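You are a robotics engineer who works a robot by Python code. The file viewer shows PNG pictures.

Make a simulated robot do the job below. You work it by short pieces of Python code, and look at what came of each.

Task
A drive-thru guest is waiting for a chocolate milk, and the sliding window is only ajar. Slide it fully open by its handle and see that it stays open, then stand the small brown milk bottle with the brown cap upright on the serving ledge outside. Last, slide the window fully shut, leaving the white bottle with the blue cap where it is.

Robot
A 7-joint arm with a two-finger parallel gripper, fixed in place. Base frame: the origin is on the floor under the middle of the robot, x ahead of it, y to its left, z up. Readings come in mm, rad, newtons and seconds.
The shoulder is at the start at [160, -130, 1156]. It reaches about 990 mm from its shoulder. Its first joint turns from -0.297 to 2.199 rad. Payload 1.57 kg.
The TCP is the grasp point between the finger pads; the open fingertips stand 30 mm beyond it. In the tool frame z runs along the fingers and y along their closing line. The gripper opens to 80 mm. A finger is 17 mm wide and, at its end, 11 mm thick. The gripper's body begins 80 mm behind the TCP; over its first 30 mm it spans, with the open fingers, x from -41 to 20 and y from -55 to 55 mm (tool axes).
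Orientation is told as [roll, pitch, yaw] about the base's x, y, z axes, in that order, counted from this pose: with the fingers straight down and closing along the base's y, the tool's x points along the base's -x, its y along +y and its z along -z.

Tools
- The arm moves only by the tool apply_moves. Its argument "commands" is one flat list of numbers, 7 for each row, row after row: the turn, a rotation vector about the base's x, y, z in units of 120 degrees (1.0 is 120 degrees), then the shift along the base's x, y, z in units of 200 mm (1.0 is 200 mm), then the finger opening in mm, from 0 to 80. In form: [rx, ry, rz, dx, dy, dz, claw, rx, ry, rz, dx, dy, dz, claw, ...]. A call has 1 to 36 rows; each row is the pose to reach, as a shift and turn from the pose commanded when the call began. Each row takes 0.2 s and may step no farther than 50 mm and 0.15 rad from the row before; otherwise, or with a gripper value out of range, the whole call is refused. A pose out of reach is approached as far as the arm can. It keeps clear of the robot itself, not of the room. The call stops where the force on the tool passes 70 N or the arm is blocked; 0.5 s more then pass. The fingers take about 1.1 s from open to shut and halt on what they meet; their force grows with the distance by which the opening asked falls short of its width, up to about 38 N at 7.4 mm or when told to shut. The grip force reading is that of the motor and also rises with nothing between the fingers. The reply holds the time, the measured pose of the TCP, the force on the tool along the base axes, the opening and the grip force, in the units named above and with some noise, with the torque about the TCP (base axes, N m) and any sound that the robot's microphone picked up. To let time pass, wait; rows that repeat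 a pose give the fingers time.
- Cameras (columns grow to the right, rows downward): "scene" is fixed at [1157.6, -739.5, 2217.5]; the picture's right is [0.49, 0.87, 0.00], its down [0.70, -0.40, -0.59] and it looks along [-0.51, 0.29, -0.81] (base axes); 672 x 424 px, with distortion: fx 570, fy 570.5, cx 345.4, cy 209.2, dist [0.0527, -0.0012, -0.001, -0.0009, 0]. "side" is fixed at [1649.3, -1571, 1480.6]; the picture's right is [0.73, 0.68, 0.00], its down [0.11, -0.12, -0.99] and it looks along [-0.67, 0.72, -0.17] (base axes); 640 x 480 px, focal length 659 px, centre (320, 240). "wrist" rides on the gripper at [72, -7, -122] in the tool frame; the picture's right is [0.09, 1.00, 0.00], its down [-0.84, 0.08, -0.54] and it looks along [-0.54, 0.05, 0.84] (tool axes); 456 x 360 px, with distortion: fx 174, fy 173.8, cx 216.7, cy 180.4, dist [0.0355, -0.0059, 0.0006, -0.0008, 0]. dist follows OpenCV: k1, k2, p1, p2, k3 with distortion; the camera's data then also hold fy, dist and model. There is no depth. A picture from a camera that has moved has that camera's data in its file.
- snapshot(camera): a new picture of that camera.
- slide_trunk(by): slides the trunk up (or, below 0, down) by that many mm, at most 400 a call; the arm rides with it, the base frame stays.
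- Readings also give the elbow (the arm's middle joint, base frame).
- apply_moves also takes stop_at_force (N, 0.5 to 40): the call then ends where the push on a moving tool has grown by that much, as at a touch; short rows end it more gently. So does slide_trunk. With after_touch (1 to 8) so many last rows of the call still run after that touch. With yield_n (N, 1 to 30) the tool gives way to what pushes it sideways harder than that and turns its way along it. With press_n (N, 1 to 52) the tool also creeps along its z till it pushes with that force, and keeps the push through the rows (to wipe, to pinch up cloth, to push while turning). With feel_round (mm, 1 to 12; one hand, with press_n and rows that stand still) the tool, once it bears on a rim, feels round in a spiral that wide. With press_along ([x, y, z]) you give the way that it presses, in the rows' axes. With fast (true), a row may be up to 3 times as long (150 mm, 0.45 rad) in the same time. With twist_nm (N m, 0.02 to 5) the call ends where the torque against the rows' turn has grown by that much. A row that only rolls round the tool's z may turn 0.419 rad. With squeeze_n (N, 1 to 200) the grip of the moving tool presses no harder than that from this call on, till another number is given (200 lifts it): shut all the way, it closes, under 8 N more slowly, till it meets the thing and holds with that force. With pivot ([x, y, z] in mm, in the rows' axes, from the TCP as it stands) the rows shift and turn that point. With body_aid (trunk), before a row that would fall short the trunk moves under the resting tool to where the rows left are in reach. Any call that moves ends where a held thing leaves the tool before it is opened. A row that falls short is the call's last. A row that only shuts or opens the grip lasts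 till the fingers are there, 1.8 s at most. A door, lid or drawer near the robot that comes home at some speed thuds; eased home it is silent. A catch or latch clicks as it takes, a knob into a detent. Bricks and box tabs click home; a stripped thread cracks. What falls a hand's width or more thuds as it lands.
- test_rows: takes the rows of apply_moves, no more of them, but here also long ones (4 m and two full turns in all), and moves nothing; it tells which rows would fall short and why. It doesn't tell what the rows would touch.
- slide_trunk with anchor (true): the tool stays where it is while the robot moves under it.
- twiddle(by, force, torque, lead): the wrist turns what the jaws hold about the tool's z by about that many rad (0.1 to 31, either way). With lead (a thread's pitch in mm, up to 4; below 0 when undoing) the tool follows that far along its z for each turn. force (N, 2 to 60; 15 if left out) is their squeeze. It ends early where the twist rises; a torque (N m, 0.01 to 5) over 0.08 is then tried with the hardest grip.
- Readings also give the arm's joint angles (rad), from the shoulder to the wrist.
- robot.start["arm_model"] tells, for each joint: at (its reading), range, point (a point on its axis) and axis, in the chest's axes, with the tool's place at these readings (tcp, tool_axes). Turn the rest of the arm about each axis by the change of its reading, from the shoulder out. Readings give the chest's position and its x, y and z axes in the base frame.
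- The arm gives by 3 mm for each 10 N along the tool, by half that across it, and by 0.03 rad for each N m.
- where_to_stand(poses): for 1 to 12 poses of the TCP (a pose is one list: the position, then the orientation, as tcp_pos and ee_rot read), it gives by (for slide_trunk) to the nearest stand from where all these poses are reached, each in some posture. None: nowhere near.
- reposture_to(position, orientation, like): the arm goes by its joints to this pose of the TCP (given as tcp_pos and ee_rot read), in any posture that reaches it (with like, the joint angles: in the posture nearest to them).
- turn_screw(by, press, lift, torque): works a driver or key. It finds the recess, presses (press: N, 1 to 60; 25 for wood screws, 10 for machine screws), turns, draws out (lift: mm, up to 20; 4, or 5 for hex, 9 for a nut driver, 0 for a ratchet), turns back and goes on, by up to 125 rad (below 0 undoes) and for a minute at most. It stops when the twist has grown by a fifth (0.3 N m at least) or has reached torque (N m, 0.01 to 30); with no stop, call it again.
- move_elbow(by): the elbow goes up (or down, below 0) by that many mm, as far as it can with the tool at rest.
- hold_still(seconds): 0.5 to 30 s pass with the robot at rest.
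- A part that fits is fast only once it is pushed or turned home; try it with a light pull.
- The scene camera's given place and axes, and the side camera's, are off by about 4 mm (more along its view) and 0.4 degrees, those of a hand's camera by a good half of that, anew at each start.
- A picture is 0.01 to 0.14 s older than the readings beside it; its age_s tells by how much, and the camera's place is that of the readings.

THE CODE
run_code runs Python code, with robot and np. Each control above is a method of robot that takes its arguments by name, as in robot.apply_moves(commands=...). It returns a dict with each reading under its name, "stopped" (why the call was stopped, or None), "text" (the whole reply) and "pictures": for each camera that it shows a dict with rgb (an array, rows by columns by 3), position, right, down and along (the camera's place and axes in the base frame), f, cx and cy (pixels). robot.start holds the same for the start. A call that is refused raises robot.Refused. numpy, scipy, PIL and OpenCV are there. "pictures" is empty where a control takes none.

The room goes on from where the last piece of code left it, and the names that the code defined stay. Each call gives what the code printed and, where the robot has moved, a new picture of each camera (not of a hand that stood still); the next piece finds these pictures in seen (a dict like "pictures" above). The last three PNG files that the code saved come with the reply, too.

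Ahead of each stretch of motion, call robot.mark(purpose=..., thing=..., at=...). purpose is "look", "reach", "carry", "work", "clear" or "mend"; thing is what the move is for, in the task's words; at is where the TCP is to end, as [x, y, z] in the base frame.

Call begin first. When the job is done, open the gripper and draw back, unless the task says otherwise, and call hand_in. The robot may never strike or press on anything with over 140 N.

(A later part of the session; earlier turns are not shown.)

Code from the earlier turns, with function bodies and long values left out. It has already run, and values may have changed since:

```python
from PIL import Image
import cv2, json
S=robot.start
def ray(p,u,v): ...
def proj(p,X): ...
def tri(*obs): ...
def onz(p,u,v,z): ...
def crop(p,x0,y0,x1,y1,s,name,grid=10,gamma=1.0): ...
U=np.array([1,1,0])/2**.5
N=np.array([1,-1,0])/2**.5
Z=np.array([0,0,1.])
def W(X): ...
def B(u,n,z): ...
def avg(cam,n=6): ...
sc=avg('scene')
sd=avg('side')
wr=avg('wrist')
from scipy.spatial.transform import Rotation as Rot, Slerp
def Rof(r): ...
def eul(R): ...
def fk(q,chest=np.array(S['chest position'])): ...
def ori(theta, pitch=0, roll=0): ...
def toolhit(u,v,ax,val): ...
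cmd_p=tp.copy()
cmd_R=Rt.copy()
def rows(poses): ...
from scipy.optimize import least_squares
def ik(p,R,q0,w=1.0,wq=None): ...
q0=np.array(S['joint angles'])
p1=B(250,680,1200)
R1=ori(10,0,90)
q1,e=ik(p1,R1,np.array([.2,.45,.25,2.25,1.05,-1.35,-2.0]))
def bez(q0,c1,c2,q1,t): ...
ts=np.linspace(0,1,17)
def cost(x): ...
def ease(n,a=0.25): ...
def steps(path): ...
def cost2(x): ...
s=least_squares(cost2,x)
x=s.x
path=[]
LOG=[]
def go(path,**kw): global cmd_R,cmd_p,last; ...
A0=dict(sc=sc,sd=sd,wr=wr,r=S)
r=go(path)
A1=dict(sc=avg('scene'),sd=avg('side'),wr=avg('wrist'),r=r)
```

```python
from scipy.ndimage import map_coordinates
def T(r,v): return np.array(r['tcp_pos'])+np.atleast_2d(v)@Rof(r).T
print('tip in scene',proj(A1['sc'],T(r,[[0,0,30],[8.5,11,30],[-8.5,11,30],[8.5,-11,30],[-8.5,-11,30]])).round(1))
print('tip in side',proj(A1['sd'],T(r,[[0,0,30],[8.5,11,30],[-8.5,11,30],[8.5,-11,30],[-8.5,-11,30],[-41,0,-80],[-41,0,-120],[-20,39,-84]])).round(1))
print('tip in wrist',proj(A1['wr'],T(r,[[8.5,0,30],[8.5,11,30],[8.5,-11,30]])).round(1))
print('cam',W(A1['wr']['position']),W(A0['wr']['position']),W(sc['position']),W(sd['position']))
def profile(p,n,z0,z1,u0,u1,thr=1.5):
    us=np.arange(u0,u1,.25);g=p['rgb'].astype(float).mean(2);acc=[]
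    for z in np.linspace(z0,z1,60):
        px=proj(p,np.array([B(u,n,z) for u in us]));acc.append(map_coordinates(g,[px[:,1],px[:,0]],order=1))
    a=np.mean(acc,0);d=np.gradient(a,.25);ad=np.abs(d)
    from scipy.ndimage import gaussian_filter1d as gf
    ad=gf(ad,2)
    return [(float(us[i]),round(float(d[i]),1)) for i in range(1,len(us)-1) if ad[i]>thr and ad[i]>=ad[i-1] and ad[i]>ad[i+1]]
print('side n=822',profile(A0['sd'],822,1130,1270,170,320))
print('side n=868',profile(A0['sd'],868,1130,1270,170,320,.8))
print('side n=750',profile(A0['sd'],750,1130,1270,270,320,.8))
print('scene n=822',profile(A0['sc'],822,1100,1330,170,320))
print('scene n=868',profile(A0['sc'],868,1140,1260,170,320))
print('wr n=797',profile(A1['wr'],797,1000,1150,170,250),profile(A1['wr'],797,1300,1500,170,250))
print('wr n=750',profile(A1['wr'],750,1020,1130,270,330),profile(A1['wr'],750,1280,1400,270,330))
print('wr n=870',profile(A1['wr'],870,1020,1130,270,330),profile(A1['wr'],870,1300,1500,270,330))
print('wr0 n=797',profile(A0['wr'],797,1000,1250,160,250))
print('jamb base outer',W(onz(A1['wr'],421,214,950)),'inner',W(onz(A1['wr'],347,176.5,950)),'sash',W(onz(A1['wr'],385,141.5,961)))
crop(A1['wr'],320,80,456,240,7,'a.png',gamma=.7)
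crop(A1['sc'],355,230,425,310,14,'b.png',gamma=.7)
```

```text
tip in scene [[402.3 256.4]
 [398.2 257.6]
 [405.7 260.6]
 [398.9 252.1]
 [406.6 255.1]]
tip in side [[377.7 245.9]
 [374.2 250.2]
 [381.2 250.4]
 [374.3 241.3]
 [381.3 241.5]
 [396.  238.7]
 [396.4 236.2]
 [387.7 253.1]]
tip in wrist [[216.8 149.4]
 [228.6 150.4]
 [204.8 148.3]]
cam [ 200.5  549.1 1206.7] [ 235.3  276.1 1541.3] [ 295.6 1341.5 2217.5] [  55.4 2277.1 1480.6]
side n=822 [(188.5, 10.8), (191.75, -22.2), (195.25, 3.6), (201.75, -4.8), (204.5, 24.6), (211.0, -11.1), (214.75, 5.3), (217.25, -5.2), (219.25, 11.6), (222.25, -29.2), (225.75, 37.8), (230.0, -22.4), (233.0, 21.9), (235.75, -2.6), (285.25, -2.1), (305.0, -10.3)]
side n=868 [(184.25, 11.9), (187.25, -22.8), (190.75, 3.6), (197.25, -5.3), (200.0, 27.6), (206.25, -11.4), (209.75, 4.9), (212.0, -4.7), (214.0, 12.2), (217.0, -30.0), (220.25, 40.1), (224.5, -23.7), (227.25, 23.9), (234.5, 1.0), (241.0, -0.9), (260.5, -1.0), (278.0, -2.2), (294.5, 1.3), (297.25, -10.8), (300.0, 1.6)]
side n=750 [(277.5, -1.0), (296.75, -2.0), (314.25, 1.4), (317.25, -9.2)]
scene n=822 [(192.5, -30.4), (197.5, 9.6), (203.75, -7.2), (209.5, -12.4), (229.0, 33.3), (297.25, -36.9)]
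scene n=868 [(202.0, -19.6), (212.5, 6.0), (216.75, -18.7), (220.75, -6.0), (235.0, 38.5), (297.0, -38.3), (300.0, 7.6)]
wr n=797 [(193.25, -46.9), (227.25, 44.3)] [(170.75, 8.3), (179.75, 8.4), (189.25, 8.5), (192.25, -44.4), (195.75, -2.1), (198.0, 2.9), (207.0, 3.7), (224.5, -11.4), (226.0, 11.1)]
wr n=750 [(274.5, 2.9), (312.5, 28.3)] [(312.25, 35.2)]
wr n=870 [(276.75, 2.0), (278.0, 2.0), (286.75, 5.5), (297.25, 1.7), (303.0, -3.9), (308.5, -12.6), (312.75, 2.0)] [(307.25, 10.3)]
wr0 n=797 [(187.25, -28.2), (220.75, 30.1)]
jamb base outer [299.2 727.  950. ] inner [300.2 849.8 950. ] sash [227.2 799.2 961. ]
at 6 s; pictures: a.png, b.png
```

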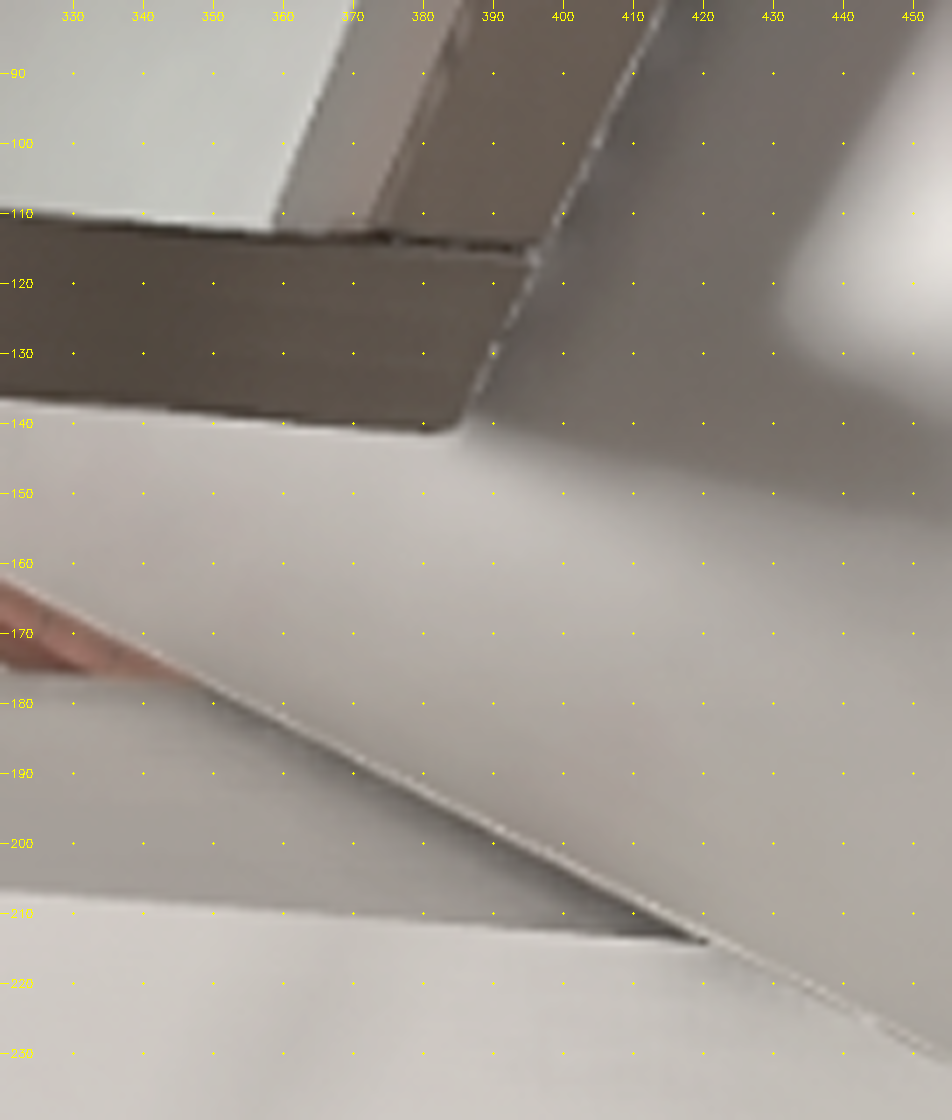

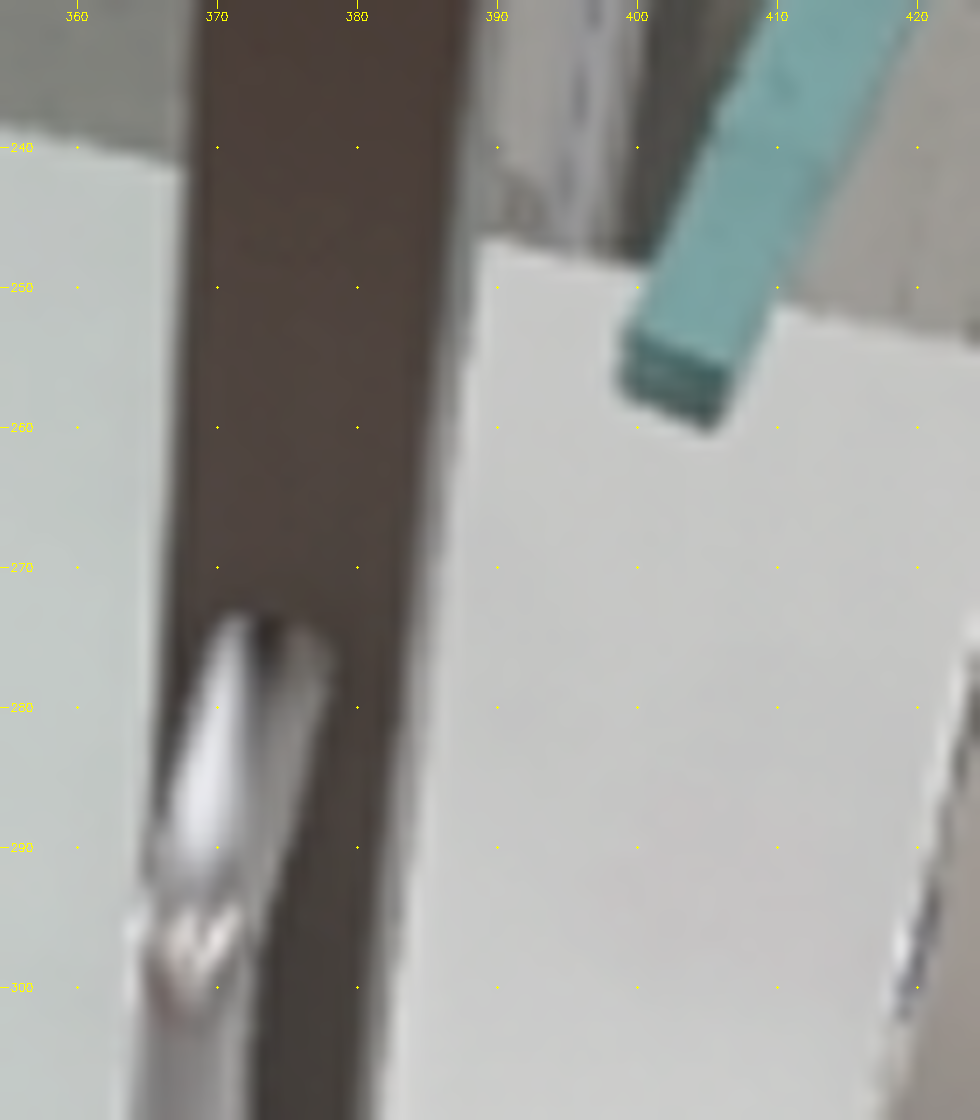

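```python
def boxpts(x,y,z,st=3):
    g=[np.linspace(a,b,max(2,int((b-a)/st)+1)) for a,b in (x,y,z)]
    P=np.array(np.meshgrid(*g)).reshape(3,-1).T
    m=np.zeros(len(P),bool)
    for k,(a,b) in enumerate((x,y,z)): m|=np.isclose(P[:,k],a)|np.isclose(P[:,k],b)
    return P[m]
def cyl(r,z0,z1): return np.array([[r*np.cos(a),r*np.sin(a),z] for a in np.linspace(0,2*np.pi,37) for z in np.linspace(z0,z1,12)])
def hand(w):
    h=w/2
    f=np.vstack([boxpts((-8.5,8.5),(h,h+11),(-8,30),1.5),boxpts((-8.5,8.5),(h,h+15),(-80,-8),1.5)])
    return dict(fing=np.vstack([f,f*[1,-1,1]]),body=np.vstack([boxpts((-22,22),(-41,41),(-122,-80)),boxpts((-41,-20),(-15,15),(-122,-80)),boxpts((-11,11),(-h-16,h+16),(-100,-68)),cyl(37,-160,-120),cyl(30,-200,-160)]),cam=boxpts((30,98),(-24,10),(-155,-115)))
def dbox(P,lo,hi):
    lo=np.array(lo,float);hi=np.array(hi,float);q=np.maximum(lo-P,P-hi)
    return np.linalg.norm(np.maximum(q,0),axis=1)+np.minimum(q.max(1),0)
def dseg(P,a,b):
    a=np.array(a,float);b=np.array(b,float);t=np.clip((P-a)@(b-a)/((b-a)@(b-a)),0,1);return np.linalg.norm(P-a-t[:,None]*(b-a),axis=1)
HU,HN,HR=209.3,867,8.8
M=np.stack([U,N,Z],1)
def obst(d,bottle=(-42,941)):
    o=dict(wall=lambda P:dbox(P,(299.5,730,0),(2000,850,3000)),fixed=lambda P:dbox(P,(-800,745,0),(-184,778,3000)),
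      sash=lambda P:np.minimum(dbox(P,(192-d,797,950),(226-d,822,3000)),dbox(P,(-287-d,797,950),(226-d,822,997))),glass=lambda P:dbox(P,(-287-d,807,950),(200-d,812,3000)),
      handle=lambda P:np.min([dseg(P,(HU-d,HN,1103),(HU-d,HN,1300)),dseg(P,(HU-d,822,1300),(HU-d,HN,1300)),dseg(P,(HU-d,822,1103),(HU-d,HN,1103))],0)-HR,
      counter=lambda P:dbox(P,(-700,531,900),(298,1157,950)),white=lambda P:dseg(P,(20,1091,950),(20,1091,1040))-28)
    if bottle is not None:o['brown']=lambda P:dseg(P,(*bottle,950),(*bottle,1040))-27
    return o
def check(path,ds,lim=25,every=1,**kw):
    q=np.array(last['joint angles'])
    ds=np.broadcast_to(ds,len(path))
    for i,((p,R,g),d) in enumerate(zip(path,ds)):
        qq=q.copy();qq[2]=0
        q,e=ik(p,R,qq,wq=[1,1,10,1,1,1,1])
        if i%every and i<len(path)-1: continue
        pts=fk(q)[2];parts={k:((p+v@R.T)@M,0) for k,v in hand(g).items()}
        parts['wrist']=(pts[5:6]@M,48);parts['fore']=(np.linspace(pts[4],pts[5],20)@M,45);parts['elb']=(np.linspace(pts[3],pts[4],5)@M,65)
        out={}
        for on,f in obst(d,**kw).items():
            c=min((float(f(P).min()-rad),k) for k,(P,rad) in parts.items())
            if c[0]<lim: out[on]=(round(c[0],1),c[1])
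        print(i,W(p),'d',round(float(d)),q.round(2),'ERR' if e>1 else '',out)
def pushpose(d,th,gap=0,zc=8):
    R=ori(th,0,90);return (B(HU-d,HN,1200)-R[:,0]*(HR+8.5+gap)-R[:,2]*zc,R,0)
pe=pushpose(0,10.5,3.5)
ins=[]
for t in ease(10,.4):
    c1=p1+R1[:,2]*30+U*12; c2=pe[0]-N*70+U*9
    ins.append((bez(p1,c1,c2,pe[0],t),ori(10+.5*t,0,90),0))
print(steps(ins));check(ins,0)
DS=np.array([0,3,7,12,19,28,39,52,67,84,101,118,134,148,159,166,170.])
def thd(d): return 12.5+14*np.clip((d-4)/75,0,1)
push=[pushpose(d,thd(d),0,8+HR*np.radians(thd(d)-12.5)) for d in DS]
check(push,np.maximum(DS,0))
im=A1['sc']['rgb'].copy();s=8;x0,y0=380,150
a=cv2.resize(im[y0:y0+120,x0:x0+90],None,fx=s,fy=s,interpolation=cv2.INTER_CUBIC)
for v in (cyl(37,-140,-139.9),boxpts((-41,-20),(-15,-14.9),(-122,-80),10)):
    for u_,v_ in proj(A1['sc'],T(r,v)): cv2.circle(a,(int((u_-x0+.5)*s),int((v_-y0+.5)*s)),1,(255,0,0),-1)
Image.fromarray(a).save('a.png')
```

```text
(np.float64(30.1), 0.001)
0 [ 250.5  682.5 1200. ] d 0 [-0.02  0.4  -0.    2.33  1.02 -1.35 -1.92]  {}
1 [ 251.4  691.1 1200. ] d 0 [-0.01  0.41 -0.    2.31  1.01 -1.34 -1.93]  {}
2 [ 251.4  706.9 1200. ] d 0 [ 0.02  0.43 -0.    2.27  0.99 -1.32 -1.94]  {}
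3 [ 249.7  729.6 1200. ] d 0 [ 0.06  0.45 -0.    2.23  0.95 -1.29 -1.95]  {}
4 [ 246.5  756.3 1200. ] d 0 [ 0.11  0.48 -0.    2.17  0.92 -1.25 -1.96]  {'sash': (14.4, 'fing')}
5 [ 242.4  785.3 1200. ] d 0 [ 0.16  0.51 -0.    2.1   0.88 -1.21 -1.97]  {'wall': (16.2, 'body'), 'sash': (2.7, 'fing')}
6 [ 238.   815.1 1200. ] d 0 [ 0.2   0.54 -0.    2.03  0.85 -1.17 -1.99]  {'wall': (4.2, 'body'), 'sash': (2.1, 'fing'), 'handle': (19.4, 'fing')}
7 [ 234.3  840.4 1200. ] d 0 [ 0.24  0.58 -0.    1.96  0.83 -1.14 -2.  ]  {'wall': (3.3, 'body'), 'sash': (3.0, 'fing'), 'handle': (2.5, 'fing')}
8 [ 232.   857.1 1200. ] d 0 [ 0.26  0.6  -0.    1.92  0.82 -1.11 -2.01]  {'wall': (5.0, 'body'), 'sash': (3.8, 'fing'), 'handle': (3.2, 'fing')}
9 [ 231.2  862.9 1200. ] d 0 [ 0.26  0.61 -0.    1.9   0.81 -1.1  -2.02]  {'wall': (5.7, 'body'), 'sash': (4.1, 'fing'), 'handle': (3.5, 'fing')}
0 [ 227.9  862.9 1200. ] d 0 [ 0.26  0.61 -0.    1.89  0.86 -1.12 -2.04]  {'wall': (4.1, 'body'), 'sash': (2.2, 'fing'), 'handle': (0.0, 'fing')}
1 [ 224.9  862.9 1200. ] d 3 [ 0.26  0.61 -0.    1.89  0.85 -1.12 -2.03]  {'wall': (7.1, 'body'), 'sash': (2.2, 'fing'), 'handle': (0.0, 'fing')}
2 [ 221.  863. 1200.] d 7 [ 0.27  0.61 -0.    1.9   0.86 -1.12 -2.04]  {'wall': (9.6, 'body'), 'sash': (2.7, 'fing'), 'handle': (0.0, 'fing')}
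3 [ 216.1  863.2 1200. ] d 12 [ 0.27  0.61 -0.    1.89  0.87 -1.12 -2.04]  {'wall': (11.7, 'body'), 'sash': (3.5, 'fing'), 'handle': (0.0, 'fing')}
4 [ 209.2  863.4 1200. ] d 19 [ 0.27  0.61 -0.    1.89  0.89 -1.13 -2.05]  {'wall': (14.9, 'body'), 'sash': (4.6, 'fing'), 'handle': (0.0, 'fing')}
5 [ 200.4  863.7 1200. ] d 28 [ 0.28  0.61 -0.    1.89  0.91 -1.14 -2.06]  {'wall': (18.7, 'body'), 'sash': (6.0, 'fing'), 'handle': (0.0, 'fing')}
6 [ 189.6  864.1 1200. ] d 39 [ 0.29  0.61 -0.    1.89  0.94 -1.15 -2.07]  {'wall': (23.3, 'body'), 'sash': (7.7, 'fing'), 'handle': (0.0, 'fing')}
7 [ 176.8  864.6 1200. ] d 52 [ 0.3   0.62 -0.    1.88  0.97 -1.17 -2.09]  {'sash': (9.7, 'fing'), 'handle': (0.0, 'fing')}
8 [ 162.1  865.2 1200. ] d 67 [ 0.31  0.62 -0.    1.87  1.   -1.18 -2.11]  {'sash': (12.1, 'fing'), 'handle': (0.0, 'fing')}
9 [ 145.3  865.6 1200. ] d 84 [ 0.33  0.62 -0.    1.87  1.02 -1.19 -2.11]  {'sash': (13.9, 'fing'), 'handle': (0.0, 'fing')}
10 [ 128.3  865.6 1200. ] d 101 [ 0.36  0.61 -0.    1.9   0.99 -1.19 -2.09]  {'sash': (13.9, 'fing'), 'handle': (0.0, 'fing')}
11 [ 111.3  865.6 1200. ] d 118 [ 0.39  0.6  -0.    1.92  0.96 -1.18 -2.07]  {'sash': (13.9, 'fing'), 'handle': (0.0, 'fing')}
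12 [  95.3  865.6 1200. ] d 134 [ 0.42  0.59 -0.    1.94  0.92 -1.17 -2.05]  {'sash': (13.9, 'fing'), 'handle': (0.0, 'fing')}
13 [  81.3  865.6 1200. ] d 148 [ 0.45  0.58 -0.    1.96  0.89 -1.16 -2.03]  {'sash': (13.9, 'fing'), 'handle': (0.0, 'fing')}
14 [  70.3  865.6 1200. ] d 159 [ 0.47  0.57 -0.    1.97  0.87 -1.16 -2.02]  {'sash': (13.9, 'fing'), 'handle': (0.0, 'fing')}
15 [  63.3  865.6 1200. ] d 166 [ 0.48  0.57 -0.    1.98  0.86 -1.15 -2.01]  {'sash': (13.9, 'fing'), 'handle': (0.0, 'fing')}
16 [  59.3  865.6 1200. ] d 170 [ 0.49  0.57 -0.    1.98  0.85 -1.15 -2.  ]  {'sash': (13.9, 'fing'), 'handle': (0.0, 'fing')}
at 6 s; pictures: a.png
```

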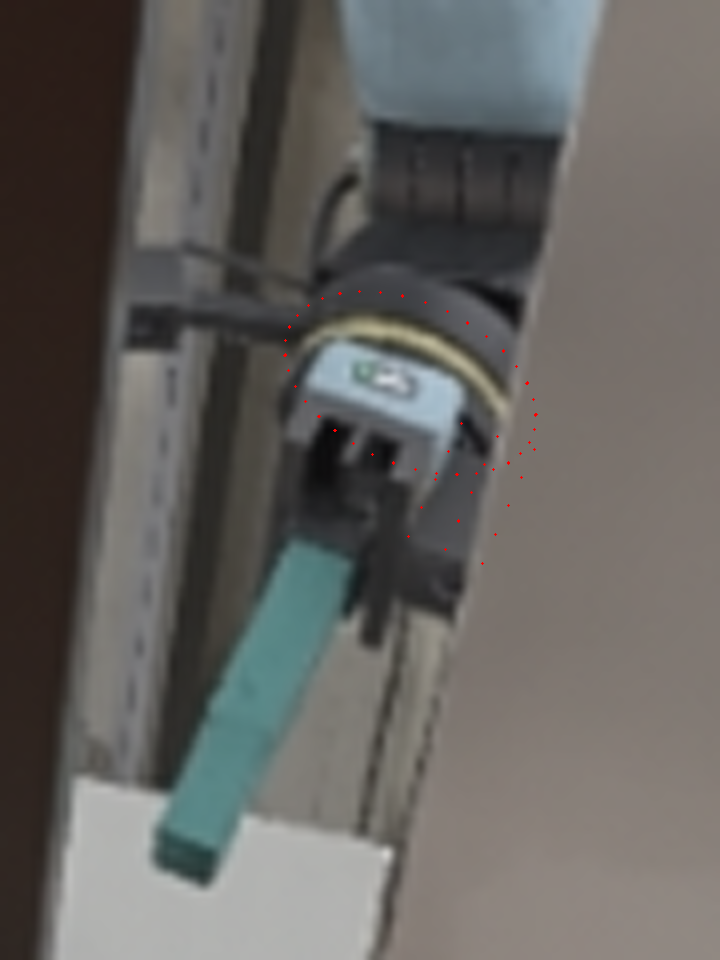

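```python
pe=(B(235,862,1200),ori(8,0,90),0)
ins=[]
for t in ease(13,.4):
    c1=p1+N*60; c2=pe[0]-N*60+U*8
    ins.append((bez(p1,c1,c2,pe[0],t),ori(10-2.5*min(1,t/.5)+.5*max(0,(t-.5)/.5),0,90),0))
print(steps(ins));check(ins,0)
robot.mark(purpose='reach',thing='window handle',at=pe[0].tolist())
r=go(ins)
A2=dict(sc=avg('scene'),sd=avg('side'),wr=avg('wrist'),r=r)
crop(A2['wr'],0,0,456,360,3,'a.png',grid=20,gamma=.7)
crop(A2['sd'],330,190,450,320,8,'b.png',gamma=.7)
crop(A2['sc'],345,230,445,360,9,'c.png',gamma=.7)
```

```text
(np.float64(19.9), 0.009)
0 [ 250.   682.9 1200. ] d 0 [-0.02  0.4  -0.    2.33  1.02 -1.35 -1.92]  {}
1 [ 249.9  691.5 1200. ] d 0 [-0.    0.41 -0.    2.31  1.   -1.33 -1.92]  {}
2 [ 249.6  704.9 1200. ] d 0 [ 0.03  0.42 -0.    2.29  0.97 -1.31 -1.92]  {}
3 [ 248.9  722.  1200. ] d 0 [ 0.06  0.43 -0.    2.26  0.93 -1.29 -1.93]  {}
4 [ 247.8  741.3 1200. ] d 0 [ 0.1   0.45 -0.    2.22  0.89 -1.26 -1.93]  {}
5 [ 246.4  761.1 1200. ] d 0 [ 0.13  0.47 -0.    2.18  0.85 -1.23 -1.93]  {'sash': (10.8, 'fing')}
6 [ 244.6  780.9 1200. ] d 0 [ 0.16  0.49 -0.    2.13  0.82 -1.2  -1.94]  {'wall': (23.3, 'body'), 'sash': (6.2, 'fing')}
7 [ 242.5  800.7 1200. ] d 0 [ 0.19  0.52 -0.    2.08  0.8  -1.18 -1.95]  {'wall': (6.5, 'body'), 'sash': (5.1, 'fing')}
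8 [ 240.3  820.  1200. ] d 0 [ 0.22  0.54 -0.    2.03  0.79 -1.15 -1.96]  {'wall': (5.5, 'body'), 'sash': (5.4, 'fing'), 'handle': (17.4, 'fing')}
9 [ 238.2  837.1 1200. ] d 0 [ 0.24  0.56 -0.    1.99  0.77 -1.12 -1.97]  {'wall': (5.2, 'body'), 'sash': (5.7, 'fing'), 'handle': (7.7, 'fing')}
10 [ 236.5  850.5 1200. ] d 0 [ 0.26  0.58 -0.    1.95  0.76 -1.1  -1.98]  {'wall': (5.5, 'body'), 'sash': (5.9, 'fing'), 'handle': (7.4, 'fing')}
11 [ 235.4  859.1 1200. ] d 0 [ 0.27  0.59 -0.    1.93  0.76 -1.09 -1.98]  {'wall': (6.6, 'body'), 'sash': (6.0, 'fing'), 'handle': (7.4, 'fing')}
12 [ 235.  862. 1200.] d 0 [ 0.27  0.6  -0.    1.92  0.76 -1.09 -1.98]  {'wall': (6.9, 'body'), 'sash': (6.0, 'fing'), 'handle': (7.5, 'fing')}
time: 9.3
tcp_pos: [776.2, -441.8, 1198.7]
ee_rot: [-1.569, -0.001, 0.645]
contact_force: [-0.6, 0.7, 0.8]
moment: [0.02, -0.03, -0.02]
grip_width: 0.3
gripper_force: 28.5
joint angles: [0.18, 0.597, -0.115, 1.925, 0.771, -1.051, -1.939]
elbow: [413.9, -184.1, 1468.2]
joints allow a turn about the tool's z of: [6.283, -1.222]
trunk travel left (down, up): [-731.0, 59.0]
chest position: [159.7, 0.4, 1155.7]
chest axes: [[1.0, 0.0, -0.0006], [0.0, 1.0, 0.0], [0.0006, 0.0, 1.0]]
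W tcp [ 236.5  861.3 1198.7] aim [ 235.  862. 1200.] F(u,n,z) [ 0.1 -0.9  0.8] rot err 0.0022 stopped None
at 9 s; pictures: scene, wrist, side, a.png, b.png, c.png
```

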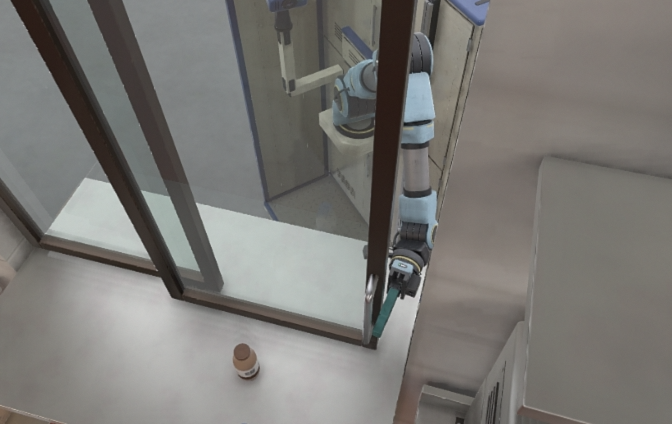

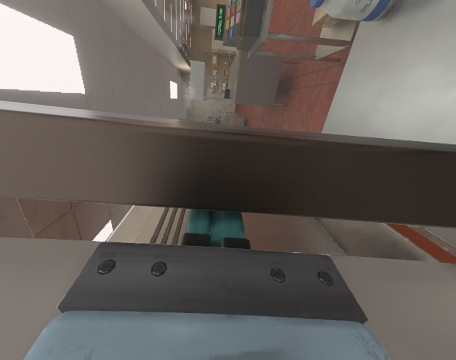

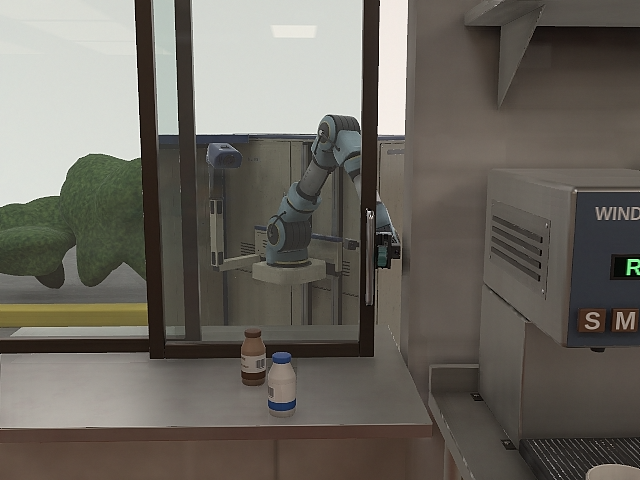

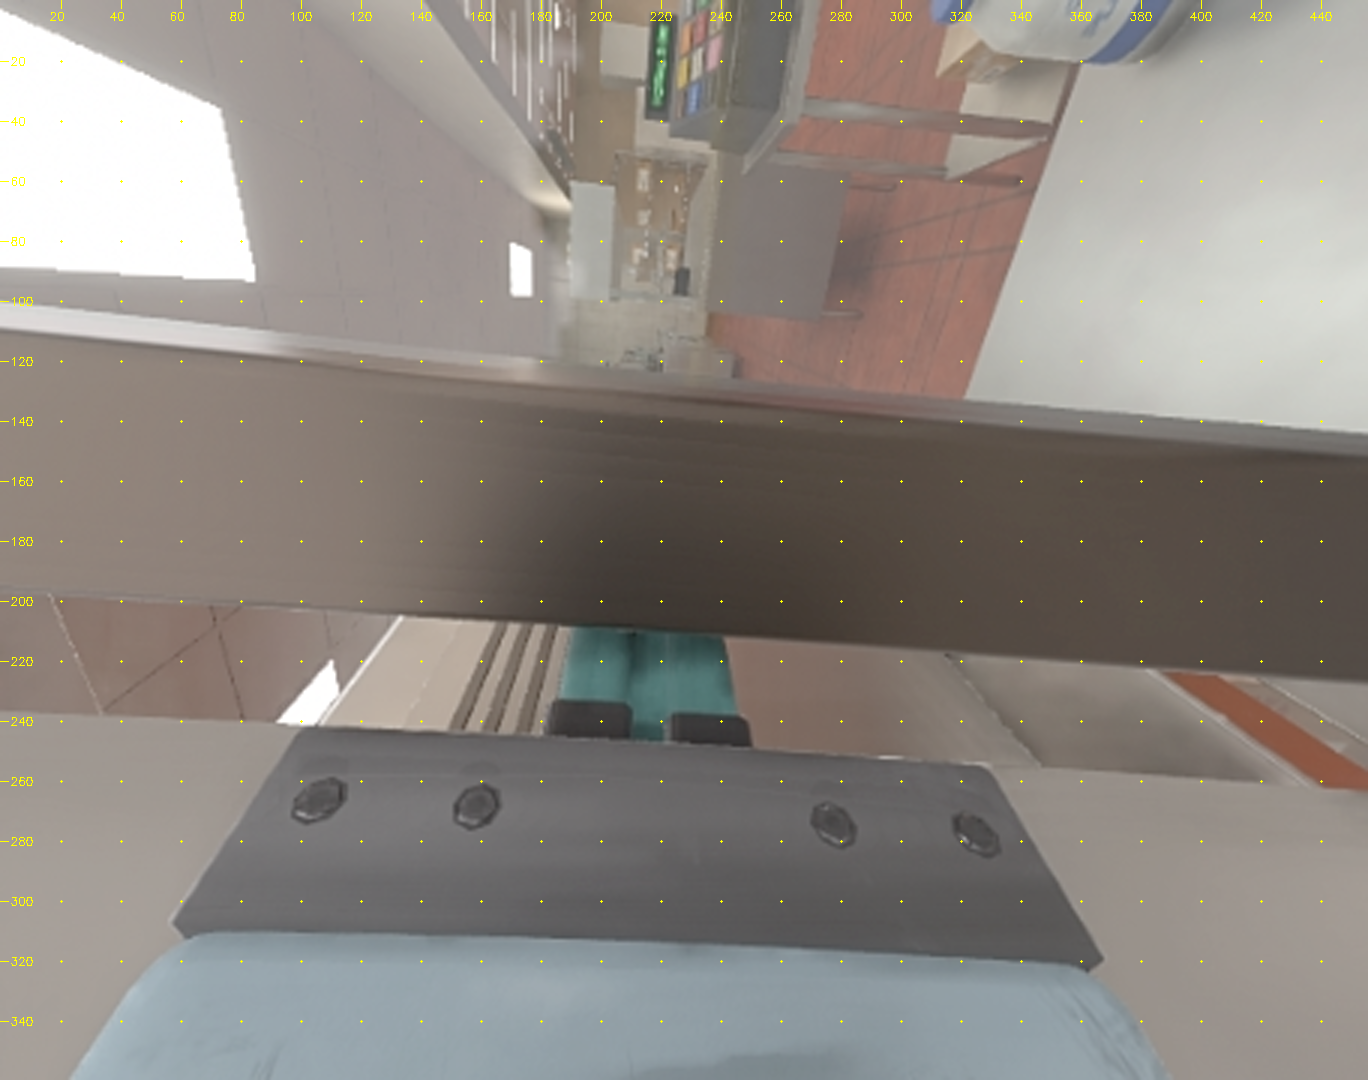

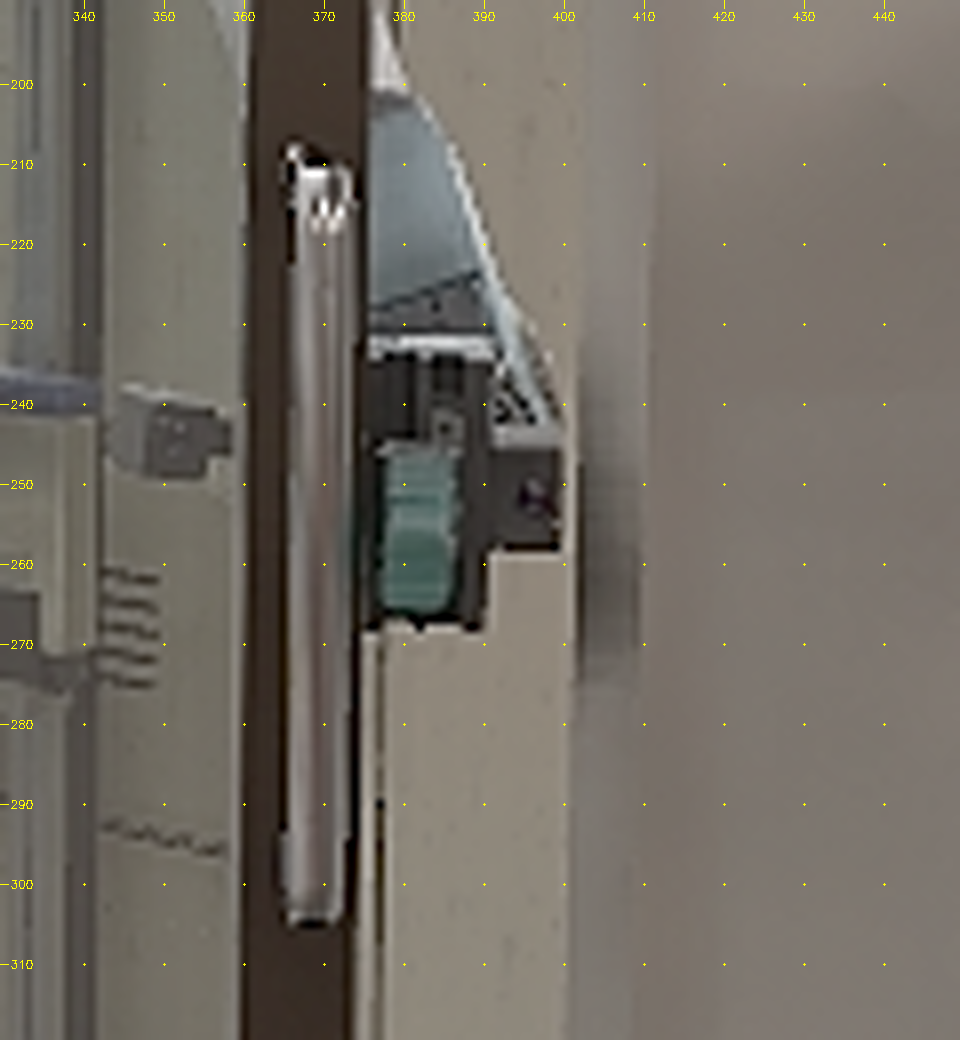

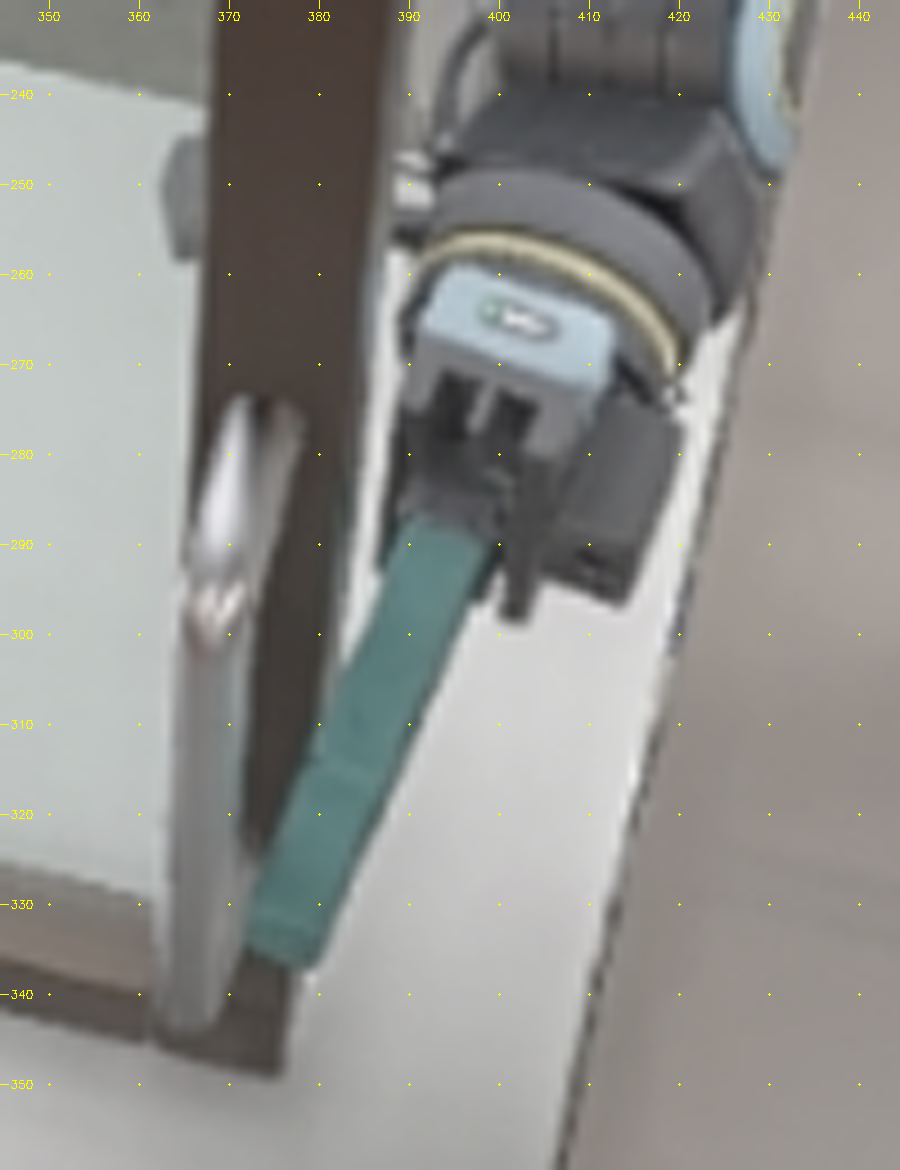

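```python
for n in (790,795,800): print(n,profile(A2['wr'],n,1150,1185,180,240,4),profile(A2['wr'],n,1225,1260,180,240,4))
def thd(d): return 11.7+15*np.clip(d/75,0,1)
push1=[pushpose(0,9.2,5.5),pushpose(0,10.5,2.8)]+[pushpose(d,thd(d),0,8+HR*np.radians(thd(d)-12)) for d in (0,4,8,13,18,23,28,33)]
check(push1,[0,0,0,0,4,9,14,19,24,29])
robot.mark(purpose='work',thing='window handle',at=pushpose(170,26.7)[0].tolist())
r=go(push1,stop_at_force=35)
A3=dict(sc=avg('scene',3),sd=avg('side',3),wr=avg('wrist',3),r=r)
print('side n=822',profile(A3['sd'],822,1020,1080,120,320,5))
crop(A3['sd'],310,190,430,320,8,'b.png',gamma=.7)
crop(A3['sc'],330,230,430,360,9,'c.png',gamma=.7)
```

```text
790 [(187.75, -74.6), (190.0, -45.5), (220.75, 45.8)] [(183.5, -54.7), (187.5, 75.7), (190.0, -98.1), (220.75, 44.9), (230.5, 4.7)]
795 [(188.25, -60.6), (190.75, -40.9), (224.0, 40.7)] [(183.75, -48.4), (188.0, 60.6), (190.75, -80.4), (224.25, 56.7), (234.75, 6.5), (237.75, 4.0)]
800 [(189.0, -47.1), (191.5, -36.9), (227.5, 39.5)] [(183.75, -44.9), (188.75, 46.9), (191.5, -63.1), (227.75, 64.3), (238.75, 5.6)]
0 [ 233.1  862.7 1200. ] d 0 [ 0.27  0.6  -0.    1.91  0.78 -1.09 -2.  ]  {'wall': (6.4, 'body'), 'sash': (5.0, 'fing'), 'handle': (5.5, 'fing')}
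1 [ 230.5  862.8 1200. ] d 0 [ 0.27  0.61 -0.    1.9   0.81 -1.1  -2.01]  {'wall': (6.4, 'body'), 'sash': (3.4, 'fing'), 'handle': (2.8, 'fing')}
2 [ 227.9  862.7 1200. ] d 0 [ 0.26  0.61 -0.    1.9   0.84 -1.11 -2.03]  {'wall': (6.3, 'body'), 'sash': (1.6, 'fing'), 'handle': (0.0, 'fing')}
3 [ 223.9  862.9 1200. ] d 0 [ 0.26  0.61 -0.    1.9   0.85 -1.12 -2.03]  {'wall': (8.0, 'body'), 'sash': (-1.2, 'fing'), 'handle': (-3.9, 'fing')}
4 [ 220.  863. 1200.] d 4 [ 0.27  0.61 -0.    1.89  0.86 -1.12 -2.04]  {'wall': (9.8, 'body'), 'sash': (-0.8, 'fing'), 'handle': (-3.9, 'fing')}
5 [ 215.1  863.2 1200. ] d 9 [ 0.27  0.61 -0.    1.89  0.87 -1.13 -2.05]  {'wall': (11.9, 'body'), 'sash': (0.0, 'fing'), 'handle': (-3.9, 'fing')}
6 [ 210.2  863.4 1200. ] d 14 [ 0.27  0.61 -0.    1.89  0.89 -1.13 -2.05]  {'wall': (13.9, 'body'), 'sash': (0.9, 'fing'), 'handle': (-3.9, 'fing')}
7 [ 205.3  863.5 1200. ] d 19 [ 0.28  0.61 -0.    1.89  0.9  -1.14 -2.06]  {'wall': (16.0, 'body'), 'sash': (1.7, 'fing'), 'handle': (-3.8, 'fing')}
8 [ 200.4  863.7 1200. ] d 24 [ 0.28  0.61 -0.    1.89  0.92 -1.14 -2.07]  {'wall': (17.8, 'body'), 'sash': (2.5, 'fing'), 'handle': (-3.8, 'fing')}
9 [ 195.5  863.9 1200. ] d 29 [ 0.28  0.61 -0.    1.89  0.93 -1.15 -2.07]  {'wall': (19.7, 'body'), 'sash': (3.4, 'fing'), 'handle': (-3.8, 'fing')}
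time: 11.8
tcp_pos: [751.2, -469.3, 1200.4]
ee_rot: [-1.575, 0.0, 0.476]
contact_force: [4.2, 1.9, 1.2]
moment: [-0.04, -0.03, 0.07]
grip_width: 0.3
gripper_force: 28.6
joint angles: [0.171, 0.614, -0.14, 1.894, 0.944, -1.101, -2.018]
elbow: [418.7, -182.4, 1462.3]
joints allow a turn about the tool's z of: [6.283, -1.047]
trunk travel left (down, up): [-731.0, 59.0]
chest position: [159.8, 0.6, 1155.7]
chest axes: [[1.0, 0.0, -0.0007], [0.0, 1.0, -0.0001], [0.0007, 0.0001, 1.0]]
W tcp [ 199.3  863.  1200.4] aim [ 195.5  863.9 1200. ] F(u,n,z) [4.3 1.6 1.2] rot err 0.0108 stopped None
side n=822 [(130.25, -7.4), (132.5, 7.3), (141.5, -11.3), (150.75, 5.7), (164.5, -18.0), (196.75, 28.8), (224.0, 9.9), (230.75, -13.3), (233.25, 19.8), (285.25, -7.0)]
at 12 s; pictures: scene, wrist, side, b.png, c.png
```

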